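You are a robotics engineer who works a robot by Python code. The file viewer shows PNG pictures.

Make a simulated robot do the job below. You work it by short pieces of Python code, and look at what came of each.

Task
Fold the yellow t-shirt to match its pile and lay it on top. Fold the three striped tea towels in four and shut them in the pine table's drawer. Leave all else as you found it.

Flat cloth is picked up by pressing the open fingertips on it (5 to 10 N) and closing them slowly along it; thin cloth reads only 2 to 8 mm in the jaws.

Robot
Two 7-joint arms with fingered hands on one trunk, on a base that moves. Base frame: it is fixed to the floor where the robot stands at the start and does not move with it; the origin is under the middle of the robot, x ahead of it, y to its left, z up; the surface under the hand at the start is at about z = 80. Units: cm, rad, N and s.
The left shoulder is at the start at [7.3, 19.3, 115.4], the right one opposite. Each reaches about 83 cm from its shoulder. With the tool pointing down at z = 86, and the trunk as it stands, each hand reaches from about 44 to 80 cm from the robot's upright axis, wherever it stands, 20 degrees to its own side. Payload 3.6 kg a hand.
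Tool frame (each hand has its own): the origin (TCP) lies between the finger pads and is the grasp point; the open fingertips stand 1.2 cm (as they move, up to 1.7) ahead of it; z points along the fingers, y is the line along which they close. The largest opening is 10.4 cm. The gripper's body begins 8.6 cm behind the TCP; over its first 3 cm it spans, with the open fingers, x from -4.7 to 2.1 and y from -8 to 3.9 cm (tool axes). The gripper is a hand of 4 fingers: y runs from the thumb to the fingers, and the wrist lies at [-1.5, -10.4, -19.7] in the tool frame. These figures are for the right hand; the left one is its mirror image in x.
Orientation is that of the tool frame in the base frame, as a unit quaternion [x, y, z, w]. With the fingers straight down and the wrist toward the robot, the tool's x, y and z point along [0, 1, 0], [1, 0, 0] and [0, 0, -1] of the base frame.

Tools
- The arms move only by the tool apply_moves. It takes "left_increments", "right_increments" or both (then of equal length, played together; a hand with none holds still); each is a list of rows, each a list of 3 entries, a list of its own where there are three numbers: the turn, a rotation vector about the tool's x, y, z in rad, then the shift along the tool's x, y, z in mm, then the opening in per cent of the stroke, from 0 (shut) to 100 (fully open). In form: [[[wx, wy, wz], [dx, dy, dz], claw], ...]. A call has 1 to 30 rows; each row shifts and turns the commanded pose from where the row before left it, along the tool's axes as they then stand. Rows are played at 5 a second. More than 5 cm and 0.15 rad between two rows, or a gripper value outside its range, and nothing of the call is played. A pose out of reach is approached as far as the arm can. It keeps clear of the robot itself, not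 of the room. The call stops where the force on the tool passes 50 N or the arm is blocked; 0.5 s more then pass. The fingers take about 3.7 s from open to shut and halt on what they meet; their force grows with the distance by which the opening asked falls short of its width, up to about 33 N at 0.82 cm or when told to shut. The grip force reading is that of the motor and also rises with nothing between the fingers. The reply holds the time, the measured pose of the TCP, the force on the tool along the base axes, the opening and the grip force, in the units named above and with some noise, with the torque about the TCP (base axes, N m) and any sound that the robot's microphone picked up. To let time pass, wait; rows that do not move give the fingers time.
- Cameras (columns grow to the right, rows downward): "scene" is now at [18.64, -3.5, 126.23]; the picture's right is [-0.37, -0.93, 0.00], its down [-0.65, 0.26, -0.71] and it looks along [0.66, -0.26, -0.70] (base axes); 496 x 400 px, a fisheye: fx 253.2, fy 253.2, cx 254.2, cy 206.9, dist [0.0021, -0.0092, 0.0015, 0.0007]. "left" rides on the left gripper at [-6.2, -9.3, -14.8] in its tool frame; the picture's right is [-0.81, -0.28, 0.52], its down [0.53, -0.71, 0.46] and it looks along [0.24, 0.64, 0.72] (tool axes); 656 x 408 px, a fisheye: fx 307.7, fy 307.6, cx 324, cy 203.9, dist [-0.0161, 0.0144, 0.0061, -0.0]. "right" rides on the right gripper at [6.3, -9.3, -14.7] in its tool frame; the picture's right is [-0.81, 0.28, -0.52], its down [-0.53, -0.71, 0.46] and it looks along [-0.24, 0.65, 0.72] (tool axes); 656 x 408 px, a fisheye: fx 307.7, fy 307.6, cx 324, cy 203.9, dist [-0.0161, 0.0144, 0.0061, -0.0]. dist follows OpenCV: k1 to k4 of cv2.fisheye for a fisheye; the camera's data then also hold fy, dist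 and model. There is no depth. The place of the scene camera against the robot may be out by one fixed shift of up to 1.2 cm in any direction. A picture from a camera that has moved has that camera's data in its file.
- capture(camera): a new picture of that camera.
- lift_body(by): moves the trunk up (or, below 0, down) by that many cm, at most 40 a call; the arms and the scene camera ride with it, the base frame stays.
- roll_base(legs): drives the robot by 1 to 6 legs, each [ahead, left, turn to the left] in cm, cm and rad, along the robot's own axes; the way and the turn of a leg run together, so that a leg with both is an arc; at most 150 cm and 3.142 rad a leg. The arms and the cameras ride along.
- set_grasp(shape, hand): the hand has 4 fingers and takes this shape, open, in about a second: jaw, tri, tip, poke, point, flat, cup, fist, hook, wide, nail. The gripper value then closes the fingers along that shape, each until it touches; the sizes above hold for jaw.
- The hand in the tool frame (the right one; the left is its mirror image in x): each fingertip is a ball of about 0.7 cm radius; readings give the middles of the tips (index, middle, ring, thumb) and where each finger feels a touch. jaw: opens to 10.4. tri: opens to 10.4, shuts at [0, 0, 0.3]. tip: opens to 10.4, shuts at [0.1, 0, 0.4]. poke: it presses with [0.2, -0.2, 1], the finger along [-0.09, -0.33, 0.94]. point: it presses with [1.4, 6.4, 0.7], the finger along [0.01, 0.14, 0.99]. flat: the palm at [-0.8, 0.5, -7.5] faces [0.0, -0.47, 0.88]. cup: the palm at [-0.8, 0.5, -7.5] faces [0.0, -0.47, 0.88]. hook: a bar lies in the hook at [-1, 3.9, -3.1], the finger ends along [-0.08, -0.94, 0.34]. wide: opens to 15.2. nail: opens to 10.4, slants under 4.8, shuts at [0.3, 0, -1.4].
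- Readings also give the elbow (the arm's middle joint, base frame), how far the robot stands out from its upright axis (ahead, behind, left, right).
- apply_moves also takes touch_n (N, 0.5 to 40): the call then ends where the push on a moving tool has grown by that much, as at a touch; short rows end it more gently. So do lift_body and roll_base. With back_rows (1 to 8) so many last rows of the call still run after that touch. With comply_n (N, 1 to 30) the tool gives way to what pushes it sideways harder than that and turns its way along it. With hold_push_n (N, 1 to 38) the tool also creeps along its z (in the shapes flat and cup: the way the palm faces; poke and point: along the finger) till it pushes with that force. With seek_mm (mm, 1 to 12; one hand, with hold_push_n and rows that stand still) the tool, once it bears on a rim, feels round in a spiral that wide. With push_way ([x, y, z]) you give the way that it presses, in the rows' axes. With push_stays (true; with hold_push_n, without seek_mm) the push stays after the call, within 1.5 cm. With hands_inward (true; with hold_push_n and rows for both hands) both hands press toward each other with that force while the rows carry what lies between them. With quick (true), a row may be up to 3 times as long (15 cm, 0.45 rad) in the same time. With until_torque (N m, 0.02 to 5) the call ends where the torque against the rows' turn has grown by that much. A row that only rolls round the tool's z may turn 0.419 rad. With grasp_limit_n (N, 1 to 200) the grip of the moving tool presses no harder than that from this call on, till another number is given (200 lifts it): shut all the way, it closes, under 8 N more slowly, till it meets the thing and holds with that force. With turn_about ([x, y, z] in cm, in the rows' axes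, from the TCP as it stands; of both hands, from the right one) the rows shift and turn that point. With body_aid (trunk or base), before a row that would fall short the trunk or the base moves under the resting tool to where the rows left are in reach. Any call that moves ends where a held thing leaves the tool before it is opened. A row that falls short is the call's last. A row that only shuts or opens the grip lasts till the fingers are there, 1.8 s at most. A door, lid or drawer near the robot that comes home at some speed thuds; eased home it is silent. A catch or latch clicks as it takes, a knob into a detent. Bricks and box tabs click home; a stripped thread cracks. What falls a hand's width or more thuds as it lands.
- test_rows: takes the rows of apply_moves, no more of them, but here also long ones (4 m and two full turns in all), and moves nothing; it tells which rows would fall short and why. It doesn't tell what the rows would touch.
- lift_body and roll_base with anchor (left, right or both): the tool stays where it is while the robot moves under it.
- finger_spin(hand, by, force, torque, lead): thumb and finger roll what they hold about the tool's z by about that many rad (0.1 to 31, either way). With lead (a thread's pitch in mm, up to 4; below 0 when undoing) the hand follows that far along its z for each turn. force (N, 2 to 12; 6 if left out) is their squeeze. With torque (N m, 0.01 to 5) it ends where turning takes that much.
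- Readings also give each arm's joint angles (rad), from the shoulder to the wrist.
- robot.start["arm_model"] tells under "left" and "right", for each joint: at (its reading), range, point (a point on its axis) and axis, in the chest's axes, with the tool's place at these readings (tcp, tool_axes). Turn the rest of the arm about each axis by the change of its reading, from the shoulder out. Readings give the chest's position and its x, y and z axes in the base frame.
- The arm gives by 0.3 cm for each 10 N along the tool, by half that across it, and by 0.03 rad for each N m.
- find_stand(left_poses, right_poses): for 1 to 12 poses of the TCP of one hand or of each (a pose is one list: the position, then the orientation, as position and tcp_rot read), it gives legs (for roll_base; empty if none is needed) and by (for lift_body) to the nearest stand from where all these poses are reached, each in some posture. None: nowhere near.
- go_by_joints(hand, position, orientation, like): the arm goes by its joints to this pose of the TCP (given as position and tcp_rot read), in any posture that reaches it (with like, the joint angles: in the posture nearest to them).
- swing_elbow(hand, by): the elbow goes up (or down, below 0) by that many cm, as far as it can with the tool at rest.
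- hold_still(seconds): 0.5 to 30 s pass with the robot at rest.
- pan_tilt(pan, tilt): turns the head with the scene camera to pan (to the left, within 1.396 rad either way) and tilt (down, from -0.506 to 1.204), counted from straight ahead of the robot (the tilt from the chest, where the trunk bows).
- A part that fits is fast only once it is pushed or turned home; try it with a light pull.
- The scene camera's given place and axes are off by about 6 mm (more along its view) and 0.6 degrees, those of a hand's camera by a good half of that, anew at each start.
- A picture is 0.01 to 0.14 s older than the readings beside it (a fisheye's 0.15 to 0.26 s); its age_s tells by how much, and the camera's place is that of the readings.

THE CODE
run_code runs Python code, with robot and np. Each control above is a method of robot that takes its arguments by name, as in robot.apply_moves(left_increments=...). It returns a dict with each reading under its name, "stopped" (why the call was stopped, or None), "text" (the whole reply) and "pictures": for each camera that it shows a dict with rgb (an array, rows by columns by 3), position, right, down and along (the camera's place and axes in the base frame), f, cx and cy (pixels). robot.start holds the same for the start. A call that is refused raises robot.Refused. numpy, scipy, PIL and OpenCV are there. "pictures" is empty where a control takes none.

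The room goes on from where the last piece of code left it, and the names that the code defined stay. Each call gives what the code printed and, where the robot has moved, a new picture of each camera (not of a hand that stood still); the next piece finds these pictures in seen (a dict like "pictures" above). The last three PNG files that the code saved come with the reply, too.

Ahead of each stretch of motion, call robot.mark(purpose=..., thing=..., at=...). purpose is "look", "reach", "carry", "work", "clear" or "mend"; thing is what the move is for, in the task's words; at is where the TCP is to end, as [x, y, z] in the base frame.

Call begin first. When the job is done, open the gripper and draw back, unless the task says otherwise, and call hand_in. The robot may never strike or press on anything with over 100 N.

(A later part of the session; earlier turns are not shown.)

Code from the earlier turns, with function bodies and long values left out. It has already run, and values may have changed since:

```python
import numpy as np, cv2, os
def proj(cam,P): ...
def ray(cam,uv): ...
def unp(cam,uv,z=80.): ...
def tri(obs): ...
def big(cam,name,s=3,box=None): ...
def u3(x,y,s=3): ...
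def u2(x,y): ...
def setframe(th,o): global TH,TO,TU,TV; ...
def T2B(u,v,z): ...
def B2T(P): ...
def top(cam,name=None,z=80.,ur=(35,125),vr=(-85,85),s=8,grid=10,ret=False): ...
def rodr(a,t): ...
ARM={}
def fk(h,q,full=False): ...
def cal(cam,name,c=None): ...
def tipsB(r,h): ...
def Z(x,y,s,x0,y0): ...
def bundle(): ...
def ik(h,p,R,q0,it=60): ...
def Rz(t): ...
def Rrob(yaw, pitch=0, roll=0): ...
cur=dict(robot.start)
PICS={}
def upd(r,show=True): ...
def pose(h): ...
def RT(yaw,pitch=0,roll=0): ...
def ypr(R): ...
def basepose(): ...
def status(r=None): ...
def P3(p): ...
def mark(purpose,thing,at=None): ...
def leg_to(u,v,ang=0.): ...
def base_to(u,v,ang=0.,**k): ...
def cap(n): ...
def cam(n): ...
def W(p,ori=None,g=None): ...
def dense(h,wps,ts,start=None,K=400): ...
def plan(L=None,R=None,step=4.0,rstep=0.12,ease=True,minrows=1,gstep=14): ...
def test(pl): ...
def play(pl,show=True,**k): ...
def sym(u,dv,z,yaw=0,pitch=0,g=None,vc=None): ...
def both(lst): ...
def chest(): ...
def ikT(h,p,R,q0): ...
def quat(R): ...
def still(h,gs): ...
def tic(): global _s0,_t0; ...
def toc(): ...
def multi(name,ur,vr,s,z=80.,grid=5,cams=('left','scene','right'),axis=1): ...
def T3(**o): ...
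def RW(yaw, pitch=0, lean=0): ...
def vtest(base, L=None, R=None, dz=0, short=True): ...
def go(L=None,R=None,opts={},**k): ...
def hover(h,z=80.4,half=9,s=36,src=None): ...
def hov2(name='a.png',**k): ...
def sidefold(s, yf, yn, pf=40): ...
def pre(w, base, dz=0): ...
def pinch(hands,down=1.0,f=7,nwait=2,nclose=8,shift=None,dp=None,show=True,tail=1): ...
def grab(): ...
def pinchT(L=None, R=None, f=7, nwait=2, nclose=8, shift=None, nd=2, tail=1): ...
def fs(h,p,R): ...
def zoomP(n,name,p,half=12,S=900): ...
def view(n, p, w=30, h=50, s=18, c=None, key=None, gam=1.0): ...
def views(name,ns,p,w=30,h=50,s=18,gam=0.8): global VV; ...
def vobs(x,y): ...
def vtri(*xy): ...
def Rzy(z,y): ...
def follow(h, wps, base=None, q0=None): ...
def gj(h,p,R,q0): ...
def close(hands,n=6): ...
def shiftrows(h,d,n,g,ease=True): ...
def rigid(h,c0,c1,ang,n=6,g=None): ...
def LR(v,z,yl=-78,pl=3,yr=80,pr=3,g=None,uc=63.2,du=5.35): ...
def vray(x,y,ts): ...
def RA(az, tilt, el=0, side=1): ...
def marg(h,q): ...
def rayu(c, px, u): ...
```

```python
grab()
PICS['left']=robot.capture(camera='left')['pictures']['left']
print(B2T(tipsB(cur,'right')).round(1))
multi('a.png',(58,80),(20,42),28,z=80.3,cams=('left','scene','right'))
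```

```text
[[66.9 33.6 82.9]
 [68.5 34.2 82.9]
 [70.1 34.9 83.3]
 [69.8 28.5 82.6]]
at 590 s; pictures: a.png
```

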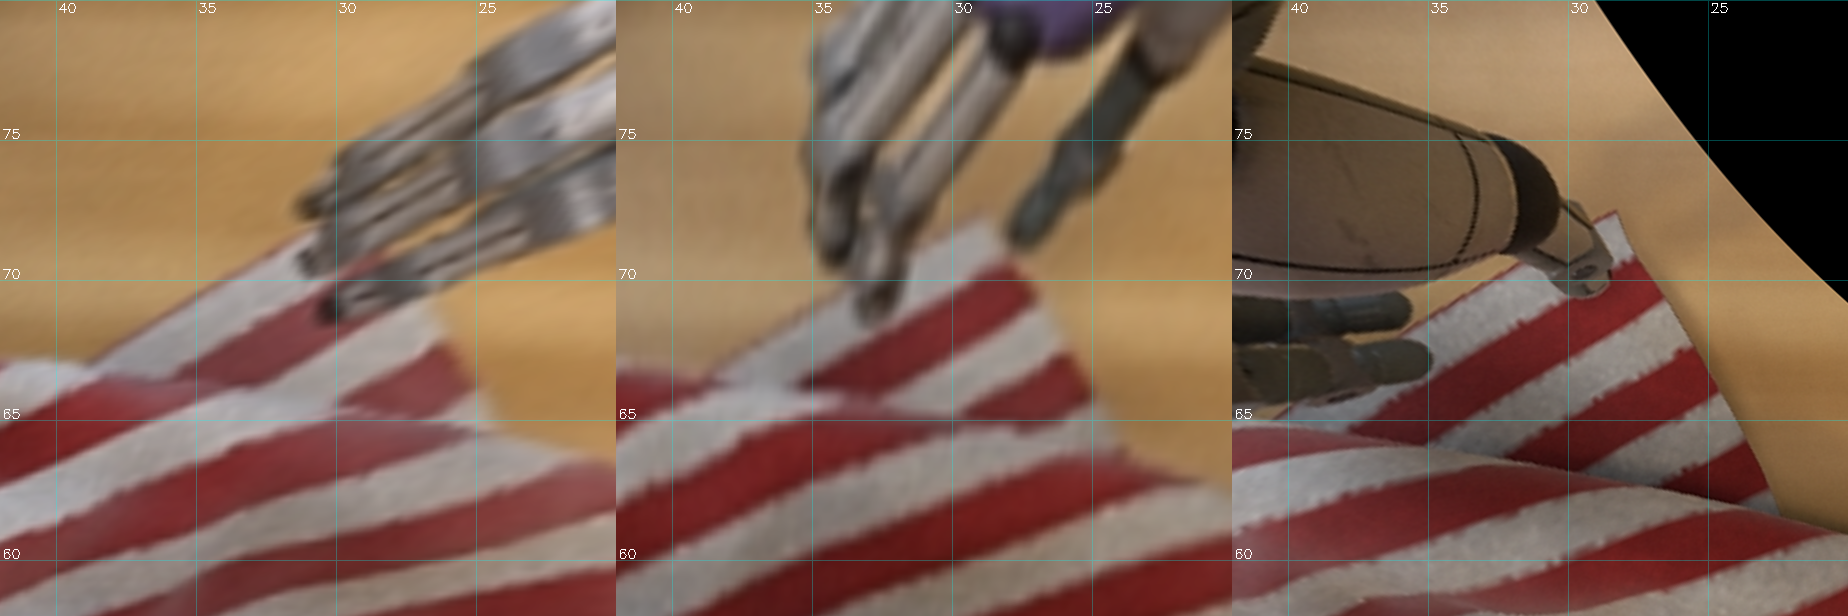

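```python
tic()
r=pinchT(R=((68.6,31.0,81.3),None),f=8,nwait=4,nclose=10,tail=2)
toc()
```

```text
L [59. 68. 94.] ypr [-60.   5.  -0.] w 0.5 gf 12.1 F [0.1 0.  0.1] q [2.0, 1.31, -1.56, 2.08, 1.76, -0.82, -0.37] elb [ 32.  98. 114.]
  R [68.6 31.1 81. ] ypr [112.   4.   0.] w 1.27 gf 11.9 F [-1.5 -0.1  8. ] q [1.59, 0.51, -1.01, 0.87, 1.76, -1.62, -1.71] elb [ 46.  16. 103.]
  base [ 1.3052e+01  4.9258e+01 -8.0000e-03] t 596.2 chest [ 18.8  49.  116.1]
right_increments [[0.51, 1.05, 0.23], [-1.11, 1.17, 0.28], [-2.66, 0.9, 0.0], [0.1, -0.36, -0.02]]
wall 29 s for sim 5.9 s; now 11:37
at 596 s; pictures: scene, right
```

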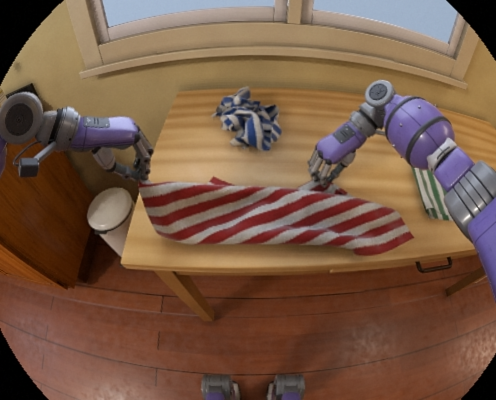

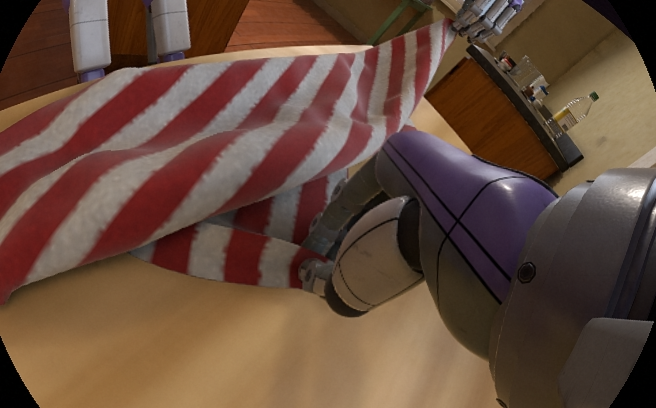

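```python
tic()
mark('work','red striped tea towel: hang it flat from its long edge',(64,28.5,119))
r=go(L=[W((59.5,68,96),RT(-60,5),0),W((62,69,106),RT(-60,6),0),W((64,70,119),RW(-60,15),0)],
     R=[W((68,30.5,87),RT(106,4),0),W((65.5,29,103),RT(82,6),0),W((64,28.5,119),RW(60,15),0)],step=3.5)
toc()
```

```text
L [ 64.   69.9 119. ] ypr [-61.   7.  13.] w 0.5 gf 11.8 F [ 0.3 -0.2 -0.3] q [2.45, 1.12, -1.31, 1.78, 1.91, -1.3, -0.34] elb [ 36.  95. 122.]
  R [ 64.   28.4 118.7] ypr [ 61.   8. -13.] w 1.23 gf 11.8 F [-0.6 -0.2  0.5] q [2.03, 0.96, -0.74, 1.78, 1.69, -1.54, -0.28] elb [ 40.   5. 116.]
  base [ 1.3052e+01  4.9258e+01 -8.0000e-03] t 599.1 chest [ 18.9  48.9 116.1]
wall 14 s for sim 2.9 s; now 11:38
at 599 s; pictures: scene, right, left
```

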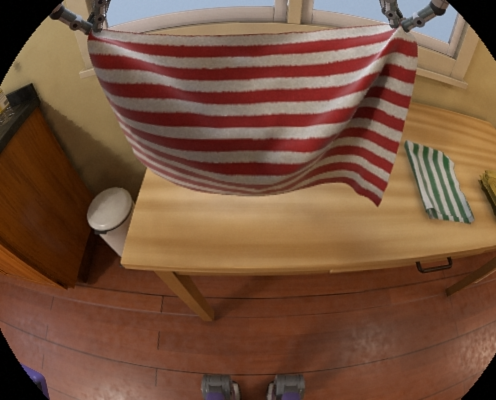

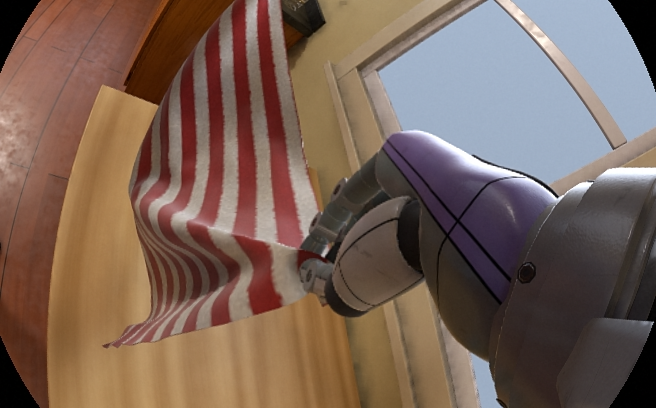

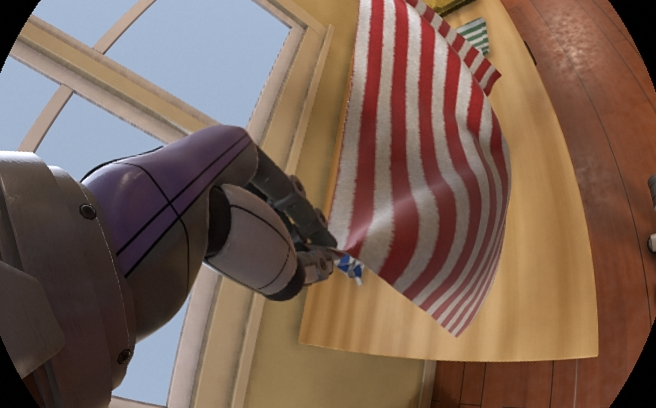

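```python
grab()
for n in ['scene','right','left']: PICS[n]=robot.capture(camera=n)['pictures'][n]
big(PICS['scene'],'a.png',2.4)
```

```text
at 603 s; pictures: a.png
```

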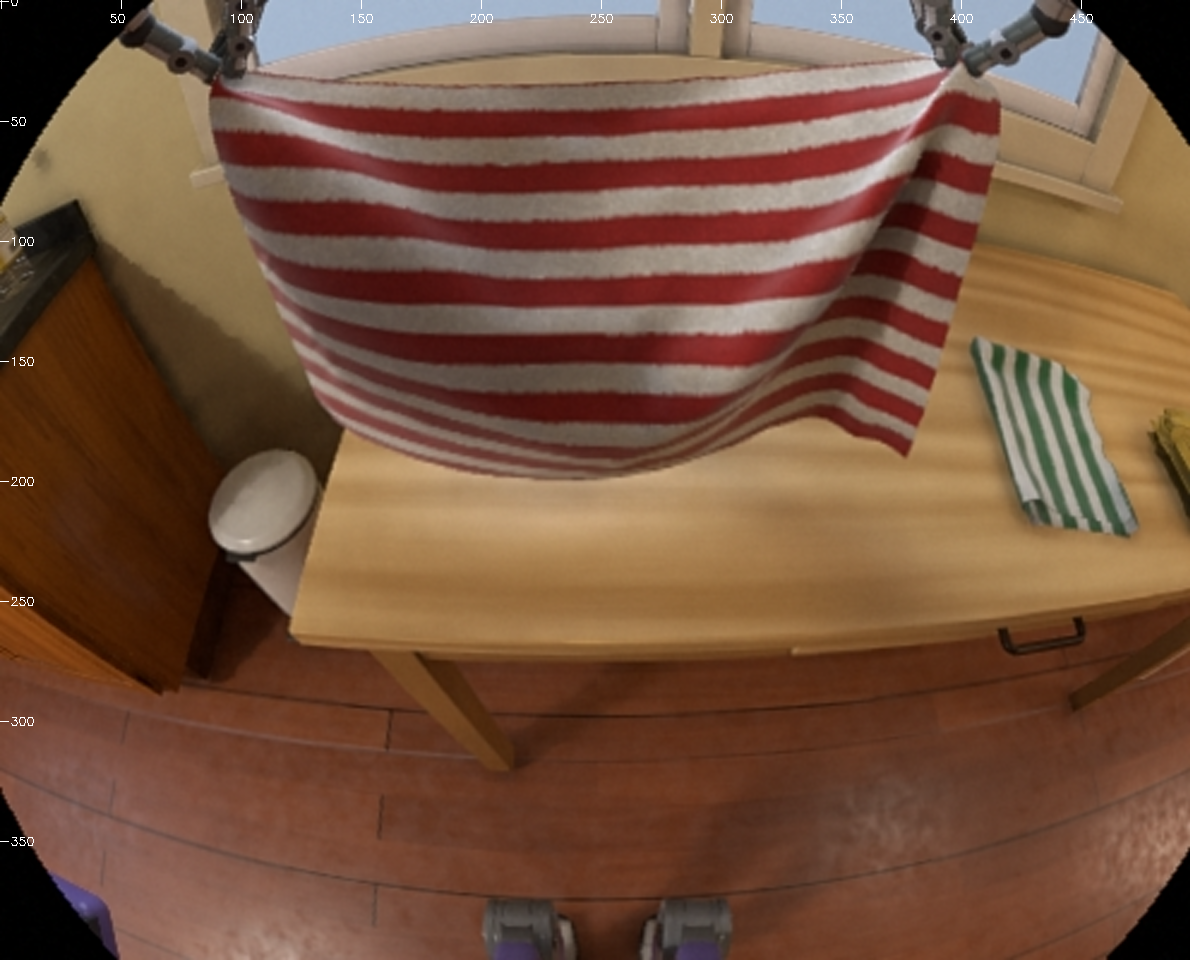

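```python
views('b.png',['left','scene','right'],(64,49,100),w=64,h=52,s=10)
print('C'); T3(scene=(377.5,190.5),right=(104,346),left=(501,76))
big(PICS['left'],'a.png',2.2,(300,0,656,408)); big(PICS['right'],'c.png',2.2,(0,0,356,408))
c=cam('scene')
for px in [(110,31),(150,34),(200,36),(250,35),(300,32),(350,28),(385,25)]: print(px,rayu(c,px,64),rayu(c,px,66))
```

```text
C
[56.9 25.6 89.5] [[-1.0, 7.8], [5.4, -4.0], [-4.0, -4.6]]
(110, 31) [ 66.8 117.6] [ 68.  117.3]
(150, 34) [ 61.3 115.8] [ 62.1 115.4]
(200, 36) [ 54.8 114.6] [ 55.1 114. ]
(250, 35) [ 48.5 114.3] [ 48.5 113.8]
(300, 32) [ 42.3 115. ] [ 41.9 114.4]
(350, 28) [ 35.8 116.4] [ 35.1 116. ]
(385, 25) [ 31.  117.9] [ 30.  117.5]
at 603 s; pictures: b.png, a.png, c.png
```

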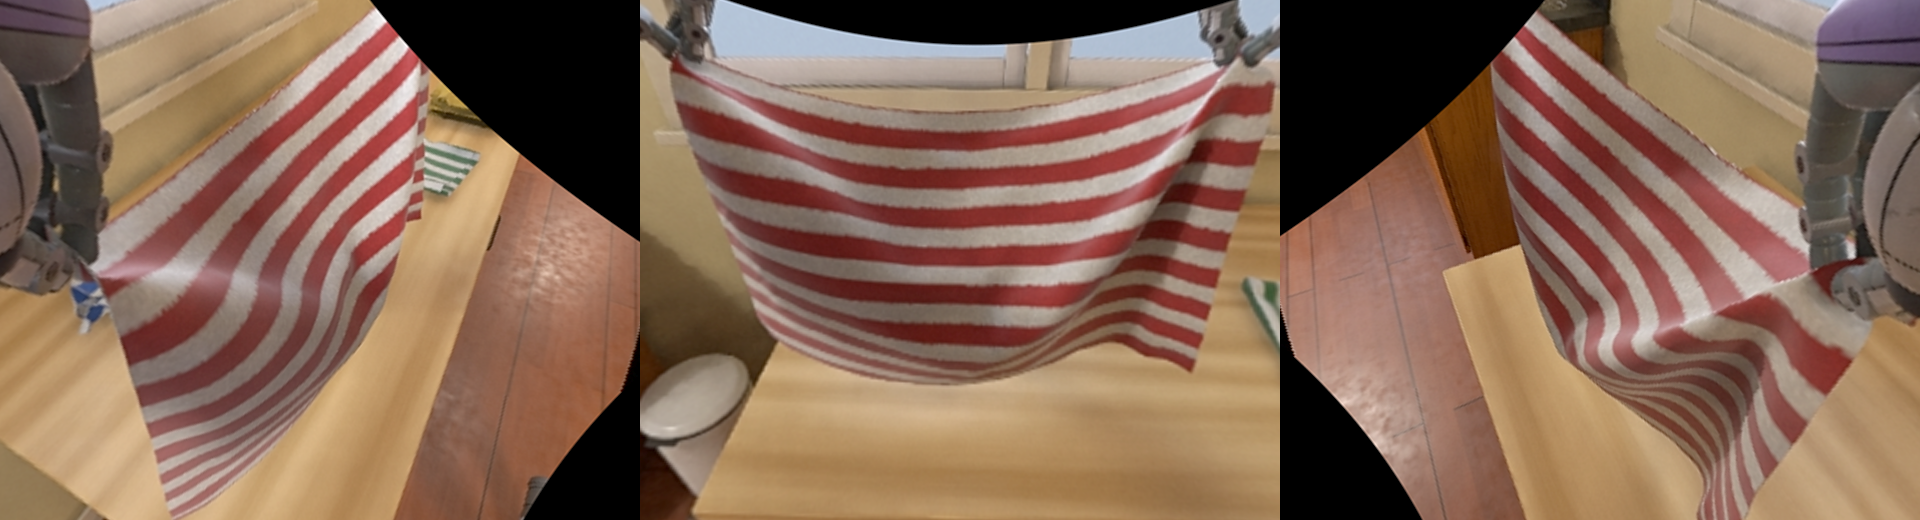

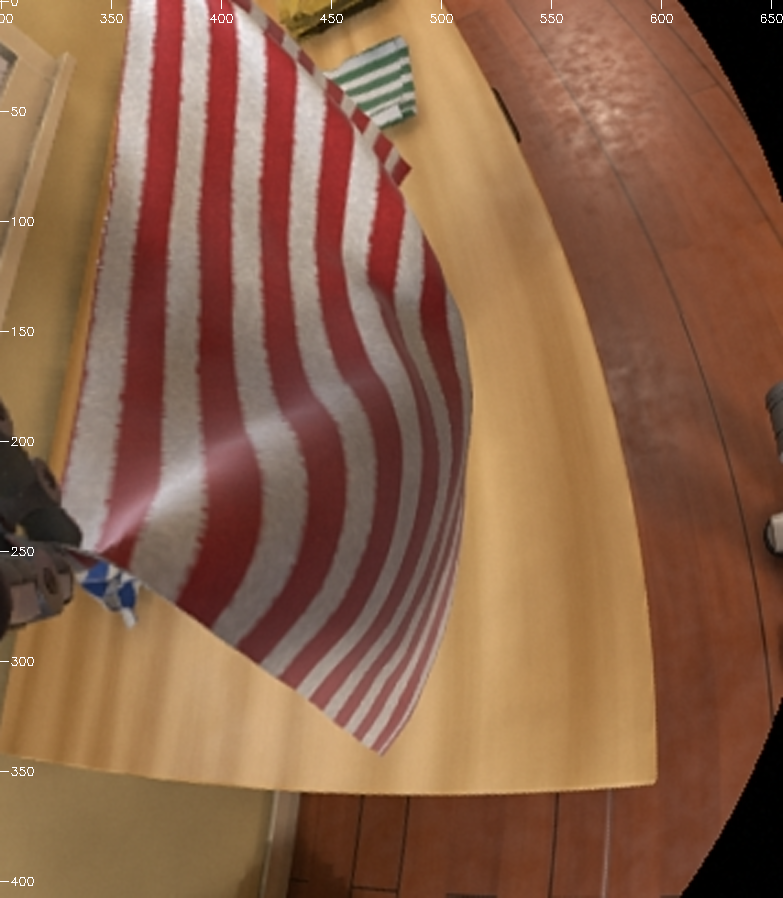

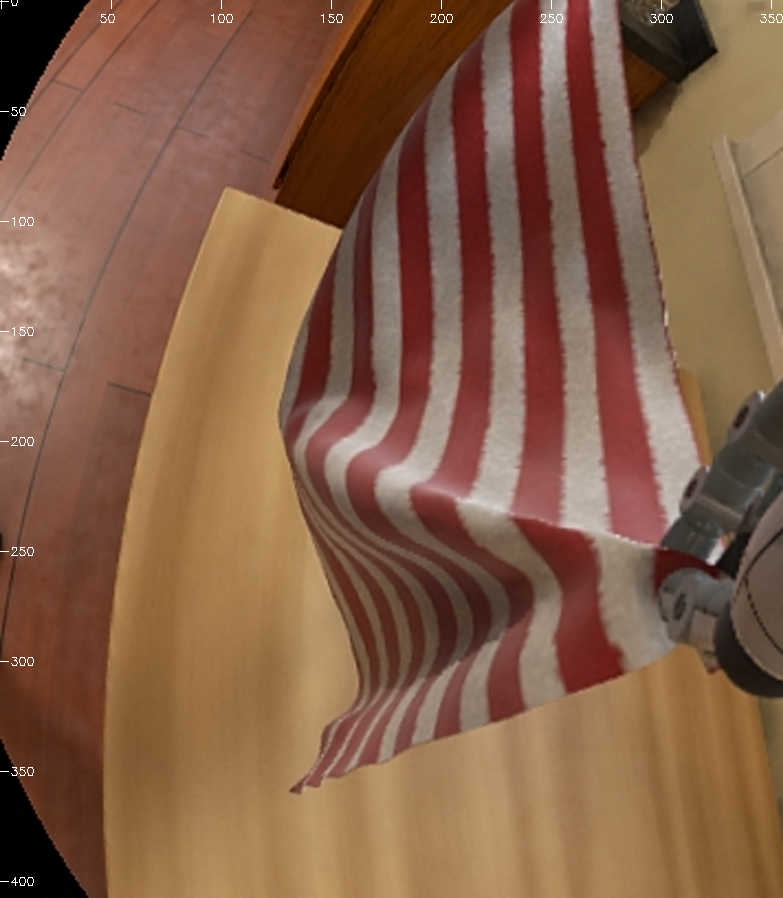

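```python
print('C'); T3(scene=(377.5,190.5),right=(131,359),left=(486,76))
print('A'); T3(scene=(139,176),left=(473,343))
# top edge depth from right camera + scene
from scipy.optimize import least_squares
cr=cam('right'); cs=cam('scene')
edgeR=np.array([(281,10),(286,50),(294,100),(303,150),(313,195)],float)
for px in [(150,34),(200,36),(250,35),(300,32),(350,28)]:
    best=None
    for u in np.arange(60,74,.25):
        v,z=rayu(cs,px,u); q=proj(cr,T2B(np.array(u),np.array(v),np.array(z)))
        d=q[0]-np.interp(q[1],edgeR[:,1],edgeR[:,0])
        if 0<q[1]<200 and (best is None or abs(d)<best[0]): best=(abs(d),u,v,z)
    print(px,best)
```

```text
C
[59.9 23.6 88. ] [[0.3, 0.4], [-0.4, -0.5], [-0.7, 0.1]]
A
[66.6 72.9 85.9] [[0.6, -0.7], [1.0, 0.8]]
(150, 34) (np.float64(0.027165634797484017), np.float64(69.25), np.float64(63.3), np.float64(114.6))
(200, 36) (np.float64(0.13844017356365157), np.float64(71.75), np.float64(56.3), np.float64(112.4))
(250, 35) (np.float64(0.20316001478823864), np.float64(72.25), np.float64(48.5), np.float64(112.0))
(300, 32) (np.float64(0.7097254782208324), np.float64(71.5), np.float64(40.9), np.float64(113.0))
(350, 28) (np.float64(14.137910936917308), np.float64(66.5), np.float64(34.9), np.float64(115.8))
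at 603 s; pictures: none, as the robot has not moved
```

```python
def pr(u,z,pit,g=0,vl=64.3,vr=18.2,yl=-65,yr=62,dul=0): return W((u+dul,vl,z),RW(yl,pit),g),W((u,vr,z),RW(yr,pit),g)
lay=[pr(72,119,25),pr(77.5,117,30),pr(74.5,114.3,25),pr(66,109,15),pr(58,102,5),pr(53,96.5,0)]
fold=[pr(58,96,0),pr(66,91,8),pr(72,84,12),pr(73,82,12)]
for b in [(13,49.2,0),(13,41.3,0),(11,41.3,0),(12,43,0)]:
    print(b,vtest(b,**both(lay+fold)))
```

```text
(13, 49.2, 0) every row is in reach
(13, 41.3, 0) every row is in reach
(11, 41.3, 0) every row is in reach
(12, 43, 0) every row is in reach
at 603 s; pictures: scene
```

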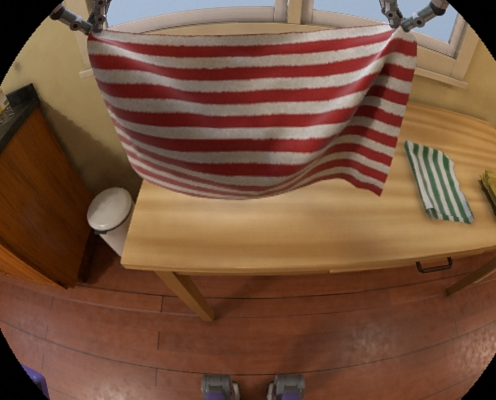

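```python
lay=[pr(71,119.5,22),pr(76.5,117.5,28),pr(74,114.3,24),pr(66,109,15),pr(58,102.3,5),pr(53,97,0)]
tic()
mark('work','red striped tea towel: lay its lower half flat',(53,18.2,97))
r=go(**both(lay),step=2.6)
toc()
```

```text
L [53.  64.3 97. ] ypr [-65.   0.  -0.] w 0.5 gf 12.0 F [ 0.1  0.1 -0.2] q [2.11, 1.3, -1.54, 2.31, 1.7, -0.97, -0.14] elb [ 32.  97. 115.]
  R [52.8 18.2 97.1] ypr [62. -0.  0.] w 1.19 gf 11.6 F [-0.7 -0.5  0. ] q [1.34, 1.61, -0.79, 2.06, 2.02, -1.09, -0.73] elb [ 22.  -2. 116.]
  base [ 1.3052e+01  4.9258e+01 -8.0000e-03] t 608.0 chest [ 18.9  48.9 116. ]
wall 18 s for sim 8.9 s; now 11:40
at 608 s; pictures: scene, right, left
```

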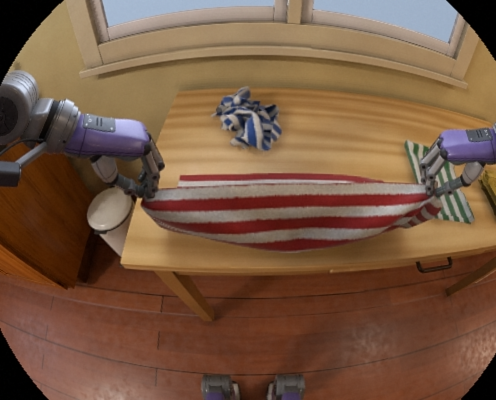

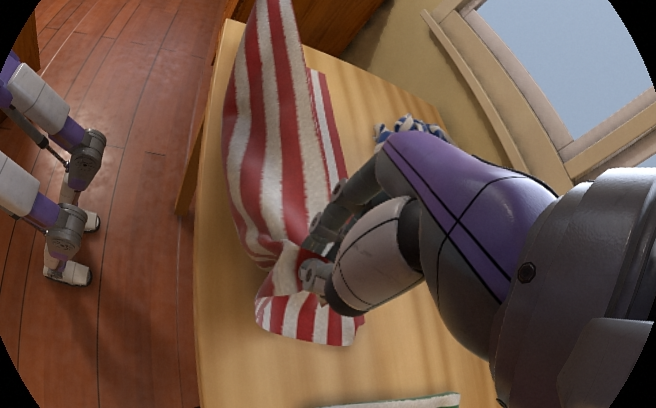

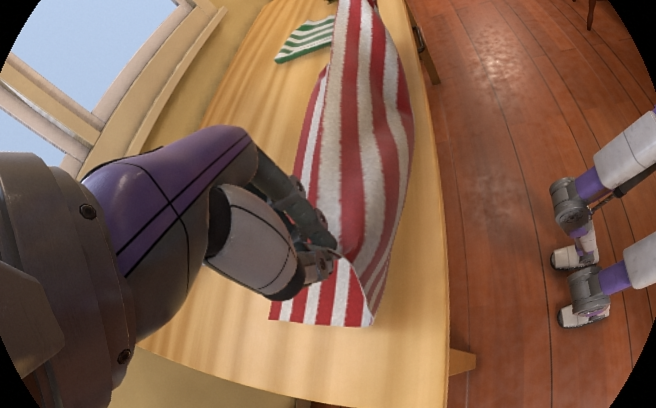

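```python
grab()
multi('a.png',(48,86),(4,76),13,z=80.3,cams=('left','scene','right'),axis=0)
```

```text
at 608 s; pictures: a.png
```

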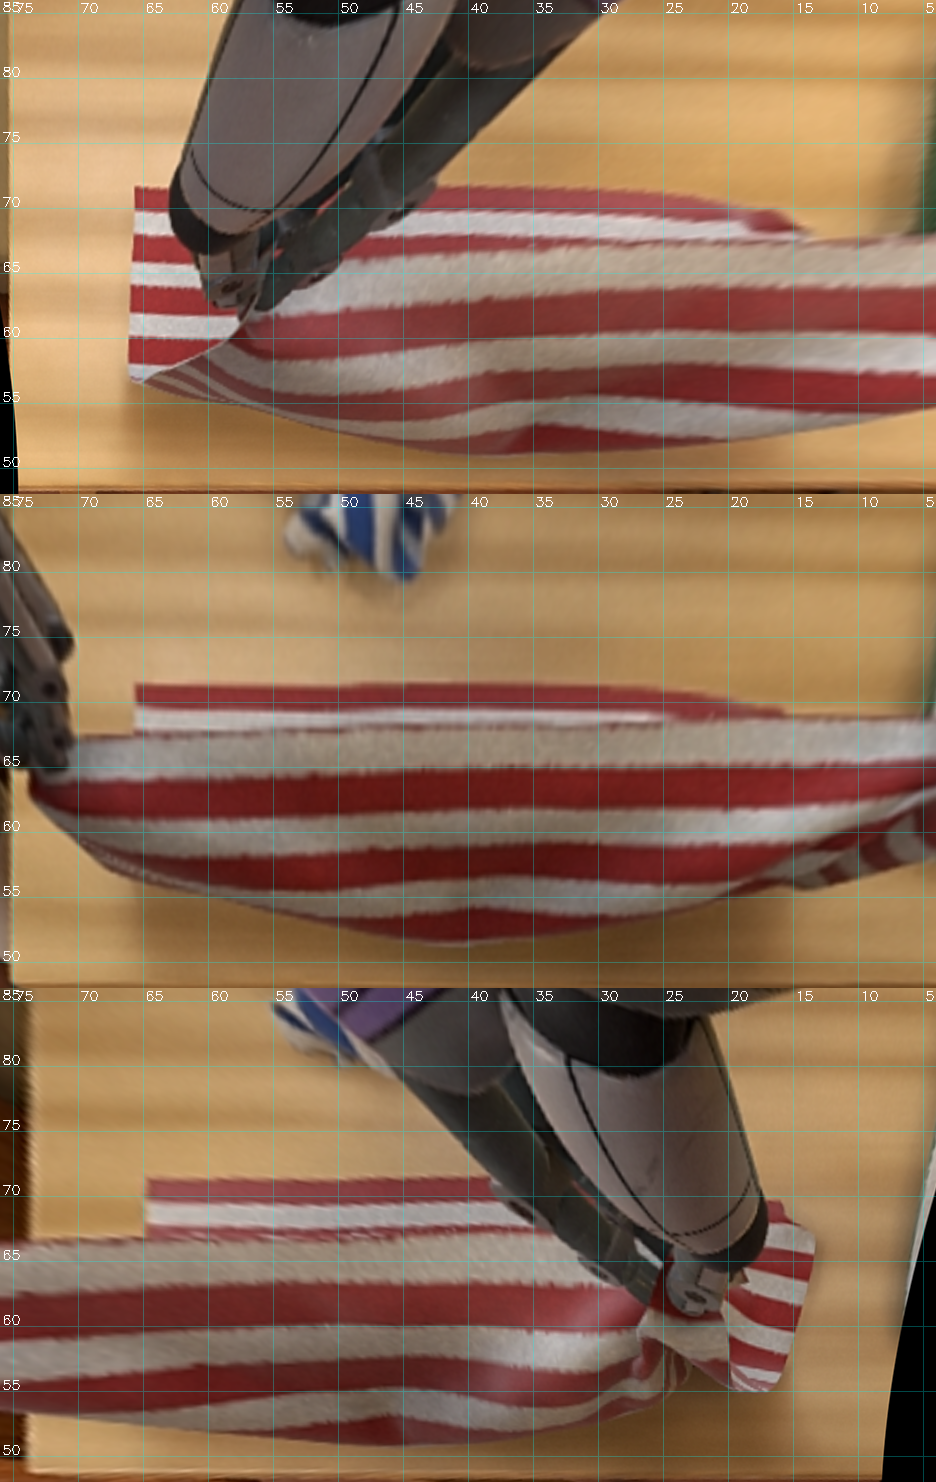

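```python
for n in ['scene','right','left']: PICS[n]=robot.capture(camera=n)['pictures'][n]
views('b.png',['left','scene','right'],(64,18,81),w=24,h=24,s=26)
big(PICS['right'],'a.png',6,(230,200,390,370))
```

```text
at 608 s; pictures: b.png, a.png
```

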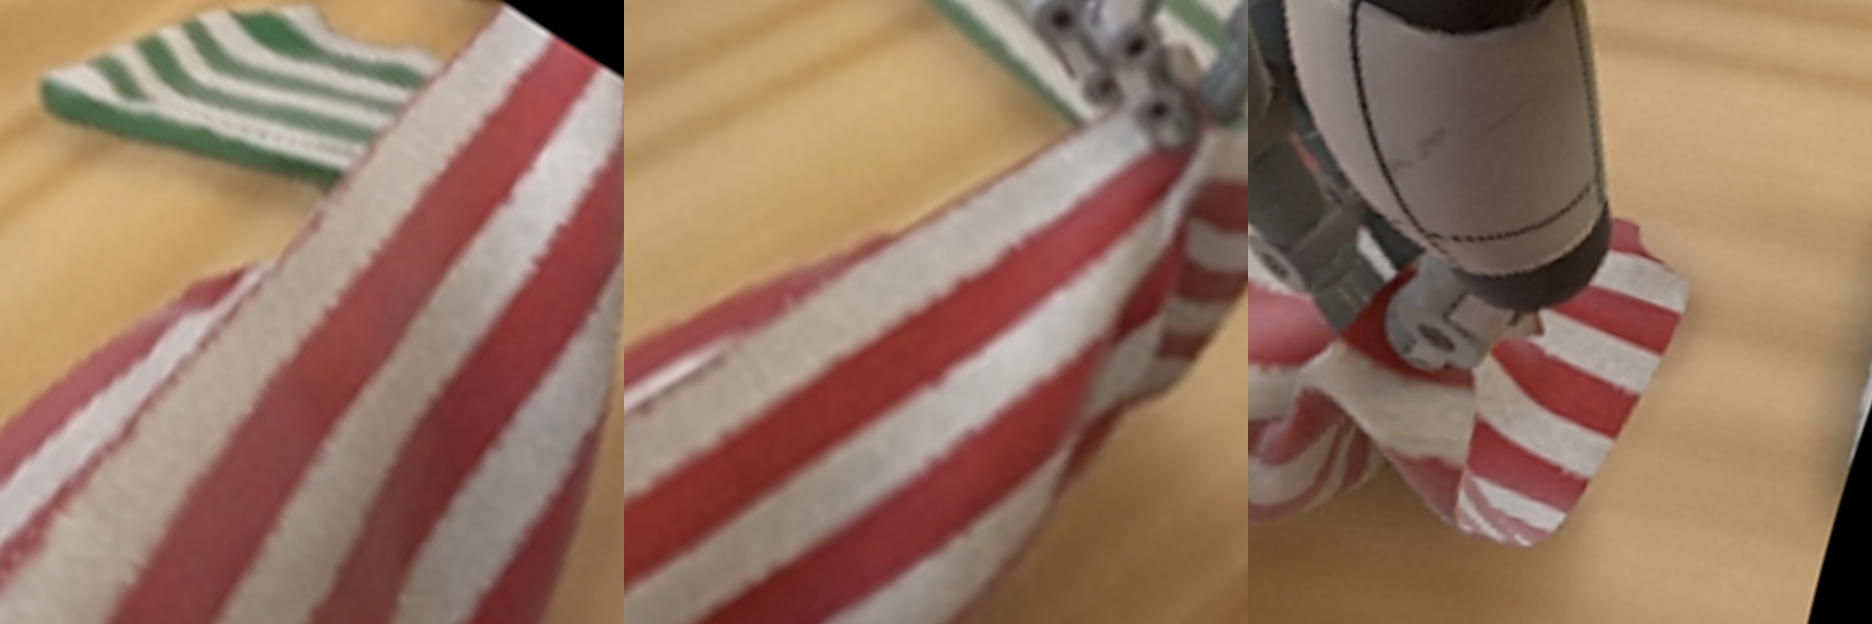

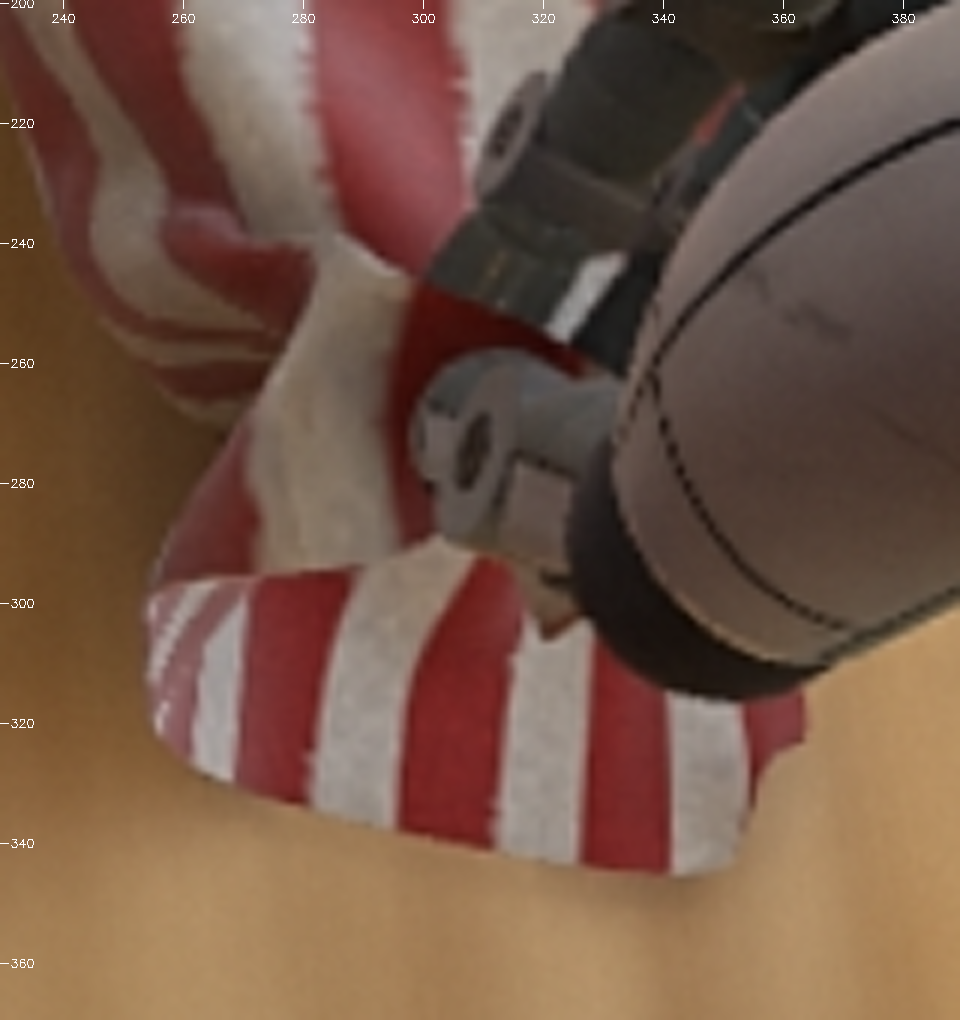

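```python
k=dict(vl=63.4,vr=17.3)
fold=[pr(57,95.5,0,vl=64.1,vr=18,yl=-68,yr=66),pr(63,91.2,2,yl=-74,yr=72,**k),pr(68,86,4,yl=-80,yr=78,**k),pr(69.7,82.6,4,yl=-82,yr=80,**k)]
tic()
mark('work','red striped tea towel: first fold, long edge onto long edge',(69.7,17.3,82.6))
r=go(**both(fold),step=2.4)
toc()
```

```text
L [69.7 63.3 82.6] ypr [-82.   1.   4.] w 0.27 gf 12.3 F [-0.   0.3  0.1] q [1.79, 0.8, -1.52, 1.41, 1.92, -0.92, -1.06] elb [ 44.  88. 108.]
  R [69.7 17.3 82.5] ypr [80.  1. -4.] w 1.19 gf 12.0 F [-0.7 -0.6  0.6] q [1.48, 0.87, -0.9, 1.09, 1.79, -1.34, -1.41] elb [ 39.   7. 104.]
  base [ 1.3052e+01  4.9258e+01 -8.0000e-03] t 611.0 chest [ 18.9  48.9 116.1]
wall 11 s for sim 3.0 s; now 11:41
at 611 s; pictures: scene, right, left
```

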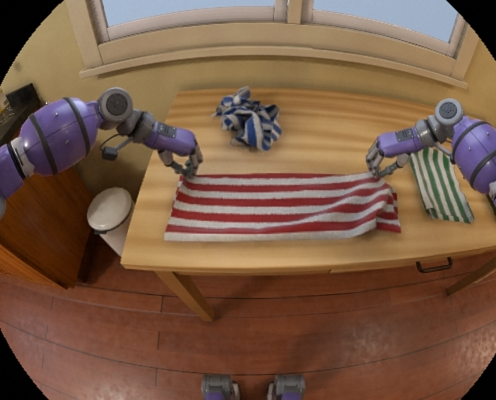

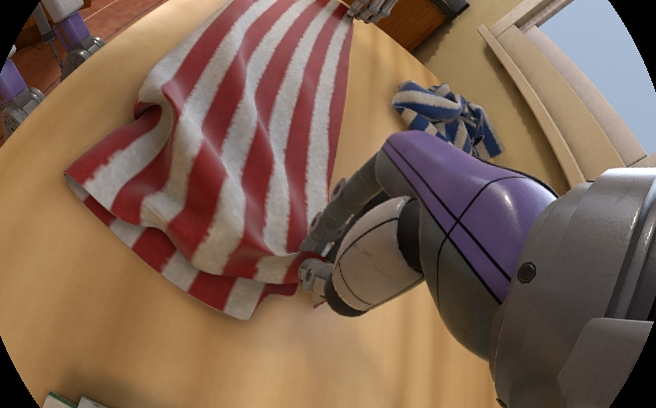

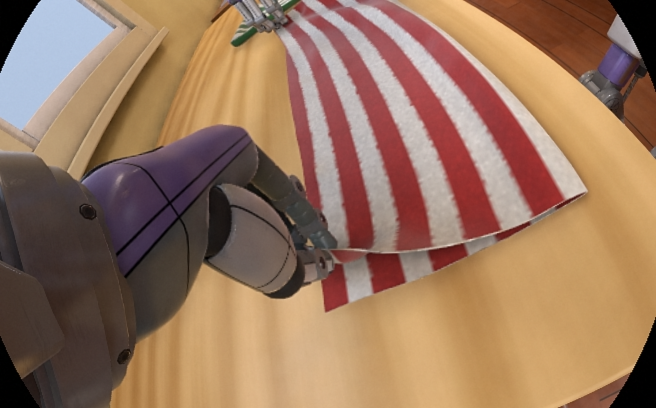

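```python
grab()
multi('a.png',(48,80),(4,76),14,z=80.6,cams=('left','scene','right'),axis=0)
```

```text
at 611 s; pictures: a.png
```

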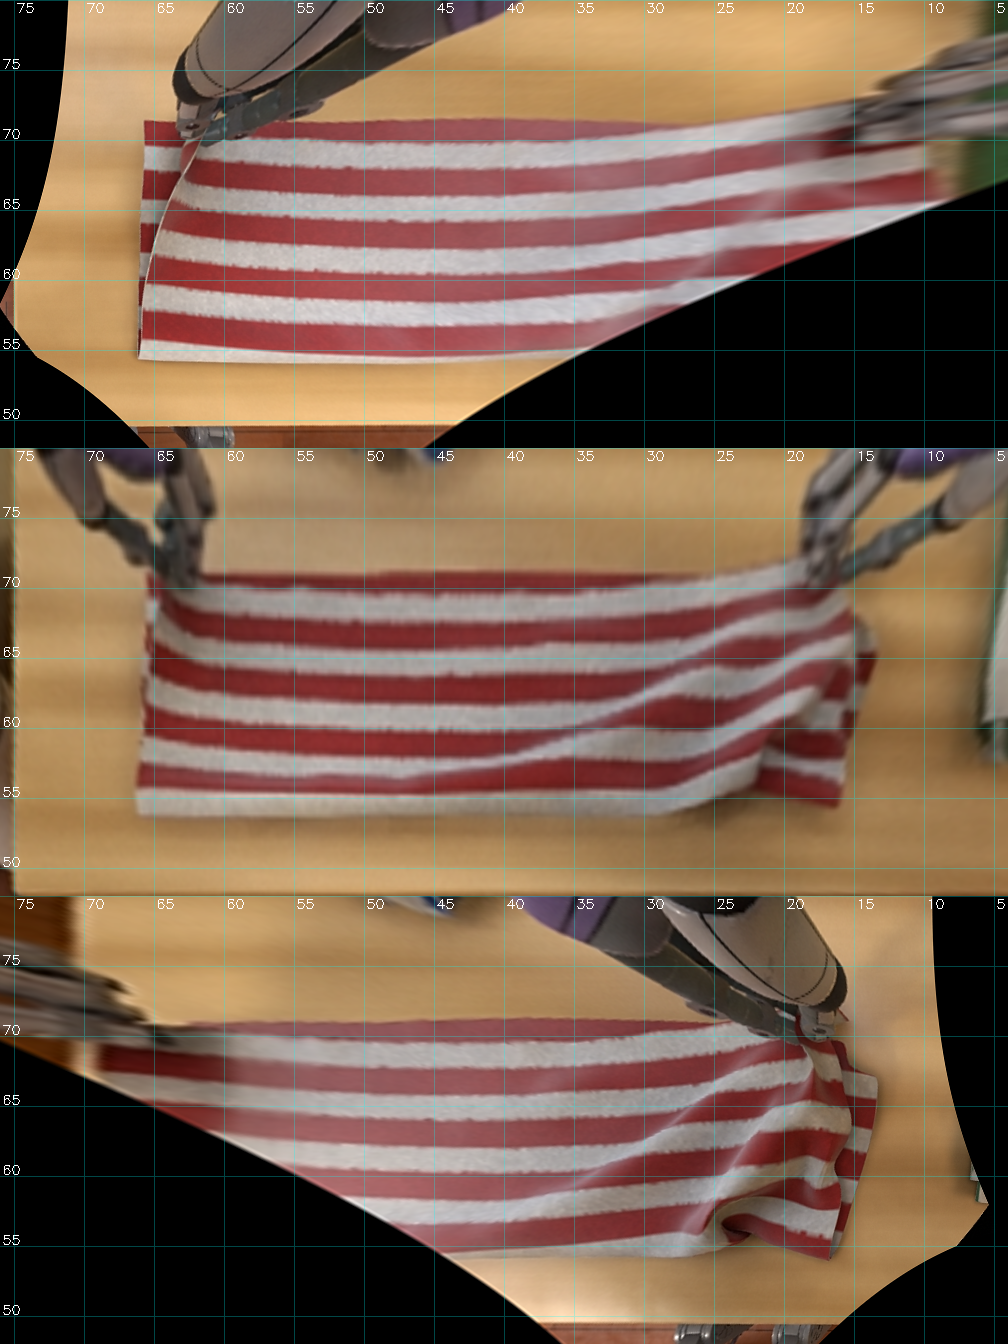

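```python
tic()
mark('clear','red striped tea towel: set the corners down and let go',(71,11,86))
L=[W((70.9,63.6,82.1),RT(-84,3),0),W((70.9,64.0,82.0),RT(-84,3),10),W((70.9,65.5,82.1),RT(-84,3),24),W((70.9,68.5,83),RT(-84,3),28),W((70,70,88),RT(-80,3),30)]
R=[W((70.6,17.0,82.2),RT(84,3),0),W((70.6,16.3,82.1),RT(84,3),16),W((70.6,14.5,82.2),RT(84,3),34),W((70.6,12.5,83.2),RT(84,3),38),W((69,12,89),RT(82,3),38)]
r=go(L=L,R=R,step=2.0,gstep=7)
toc()
```

```text
L [70.  70.  88.1] ypr [-80.   3.   0.] w 3.01 gf 0.2 F [ 0.1  0.1 -0.3] q [1.87, 0.9, -1.48, 1.32, 2.09, -1.11, -1.15] elb [ 42.  91. 111.]
  R [69.  11.9 89. ] ypr [82.  3. -0.] w 3.88 gf 0.0 F [-0.7 -0.7  0.5] q [1.66, 0.88, -0.91, 0.85, 1.86, -1.61, -1.54] elb [ 41.   7. 108.]
  base [ 1.3052e+01  4.9258e+01 -8.0000e-03] t 613.9 chest [ 18.9  48.9 116.1]
wall 11 s for sim 2.9 s; now 11:42
at 614 s; pictures: scene, right, left
```

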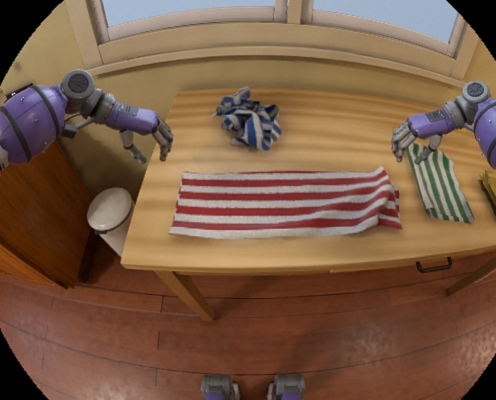

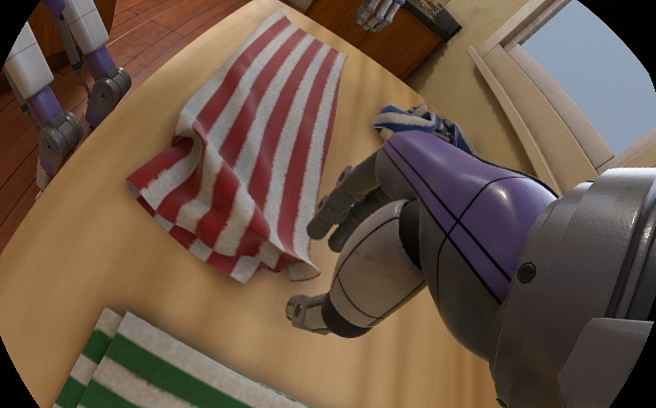

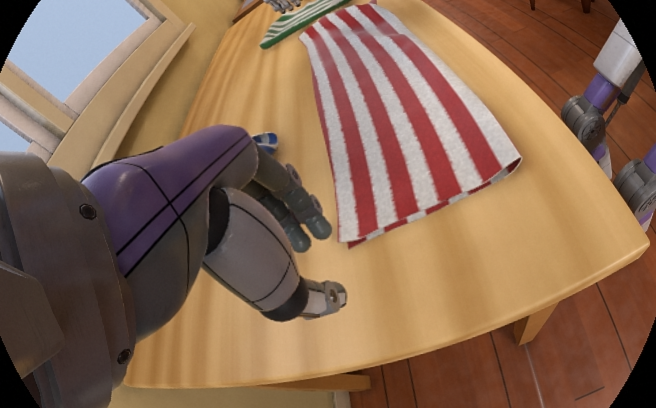

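```python
grab()
top(cam('scene'),'a.png',80.6,(48,80),(2,74),18,5)
views('b.png',['scene','right'],(63,18,81),w=26,h=26,s=32)
```

```text
at 614 s; pictures: a.png, b.png
```

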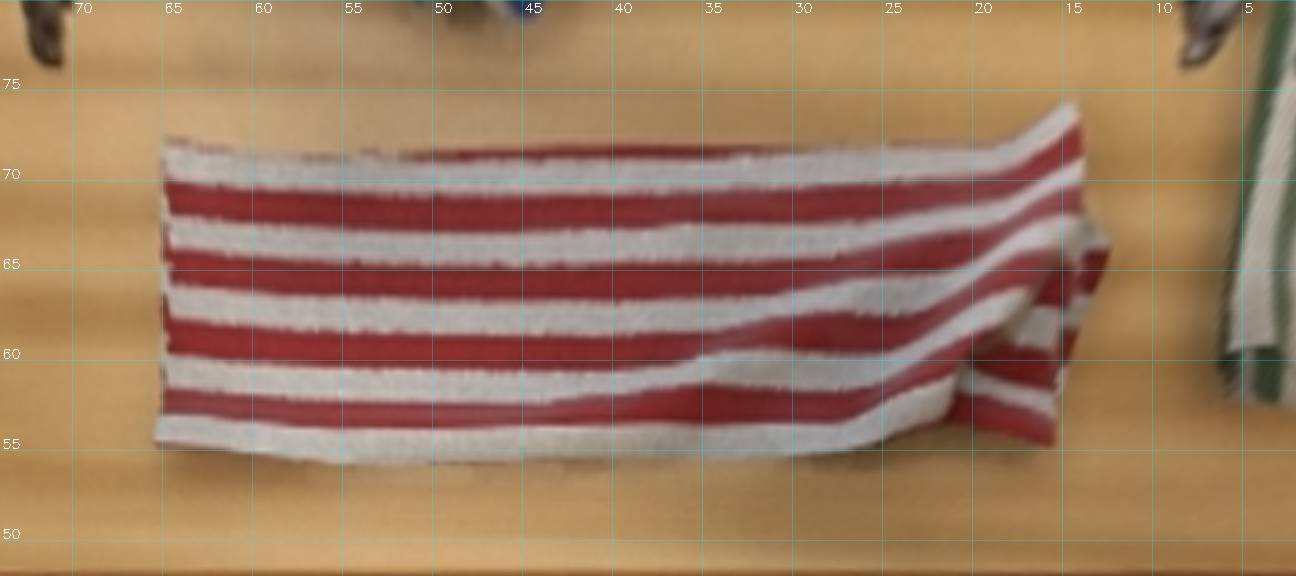

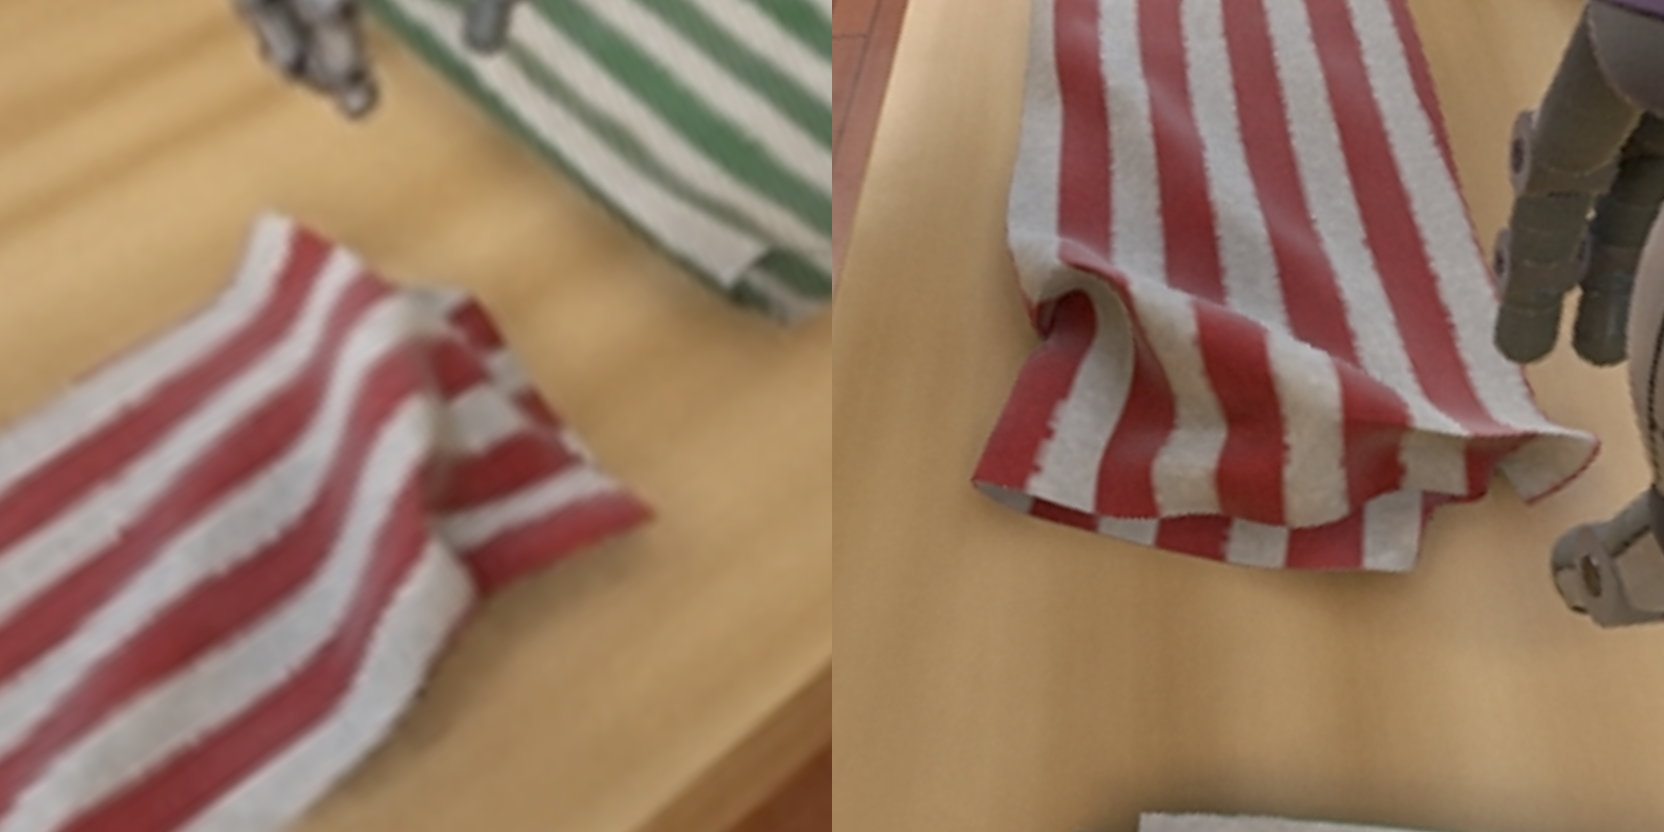

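```python
views('b.png',['scene','right'],(63,18,81),w=26,h=26,s=32)
print('D apex'); vtri((272,208),(1598,437))
print('near corner'); vtri((655,517),(973,482))
print('ridge near'); vtri((475,585),(1035,312))
print('bottom edge'); vtri((470,297),(1365,568))
for b in [(-12,21,0),(-16,21,0),(-20,21,0),(-16,14,0)]:
  for pit in (50,65):
    print(b,pit,vtest(b,R=[W((38,0.5,76),RT(0,pit),35),W((49,0.5,70.6),RT(0,pit),35),W((32,0.5,70.6),RT(0,pit),0),W((15,0.5,70.6),RT(0,pit),0)]))
print([ (k,v) for k,v in cur.items() if 'out' in k or 'stand' in k])
```

```text
D apex
[72.8 15.5 82.4] [[-0.1, -0.5], [-1.5, 0.2]]
near corner
[54.8 16.1 81.3] [[0.0, 0.0], [0.1, -0.0]]
ridge near
[56.3 22.1 81.8] [[-0.0, -0.0], [-0.0, 0.0]]
bottom edge
[65.9 12.7 80.9] [[0.0, 0.0], [0.0, -0.0]]
(-12, 21, 0) 50 every row is in reach
(-12, 21, 0) 65 right hand would fall short: row 1, 3, 4 (row 1: the arm would meet the robot's body; short by 0.4 cm and 0.035 rad; another posture of the arm reaches the last pose; with body_aid the robot looks for a place from which the rows a
(-16, 21, 0) 50 every row is in reach
(-16, 21, 0) 65 right hand would fall short: row 3, 4 (row 3: the arm would meet the robot's body; short by 2.1 cm and 0.0 rad; another posture of the arm reaches the last pose; with body_aid the robot looks for a place from which the rows are in
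(-20, 21, 0) 50 every row is in reach
(-20, 21, 0) 65 right hand would fall short: row 4 (row 4: the arm would meet the robot's body; short by 15.1 cm and 0.0 rad; another posture of the arm reaches the last pose; with body_aid the robot looks for a place from which the rows are in r
(-16, 14, 0) 50 every row is in reach
(-16, 14, 0) 65 right hand would fall short: row 1, 3, 4 (row 1: the arm would meet the robot's body; short by 2.7 cm and 0.175 rad; another posture of the arm reaches the last pose; with body_aid the robot looks for a place from which the rows a
[('stands out', [61.0, 26.0, 48.0, 56.0]), ("left joints allow a turn about the tool's z of", [1.745, -3.84]), ("right joints allow a turn about the tool's z of", [4.189, -0.349]), ('left hand out of reach, approached as far as the arm can', 'row 4 (row 4: the arm is stretched; short by 0.4 cm and 0.0 rad)'), ('right hand out of reach, approached as far as the arm can', 'row 1 (row 1: the arm is stretched; short by 0.2 cm and 0.0 rad)')]
at 614 s; pictures: scene, b.png
```

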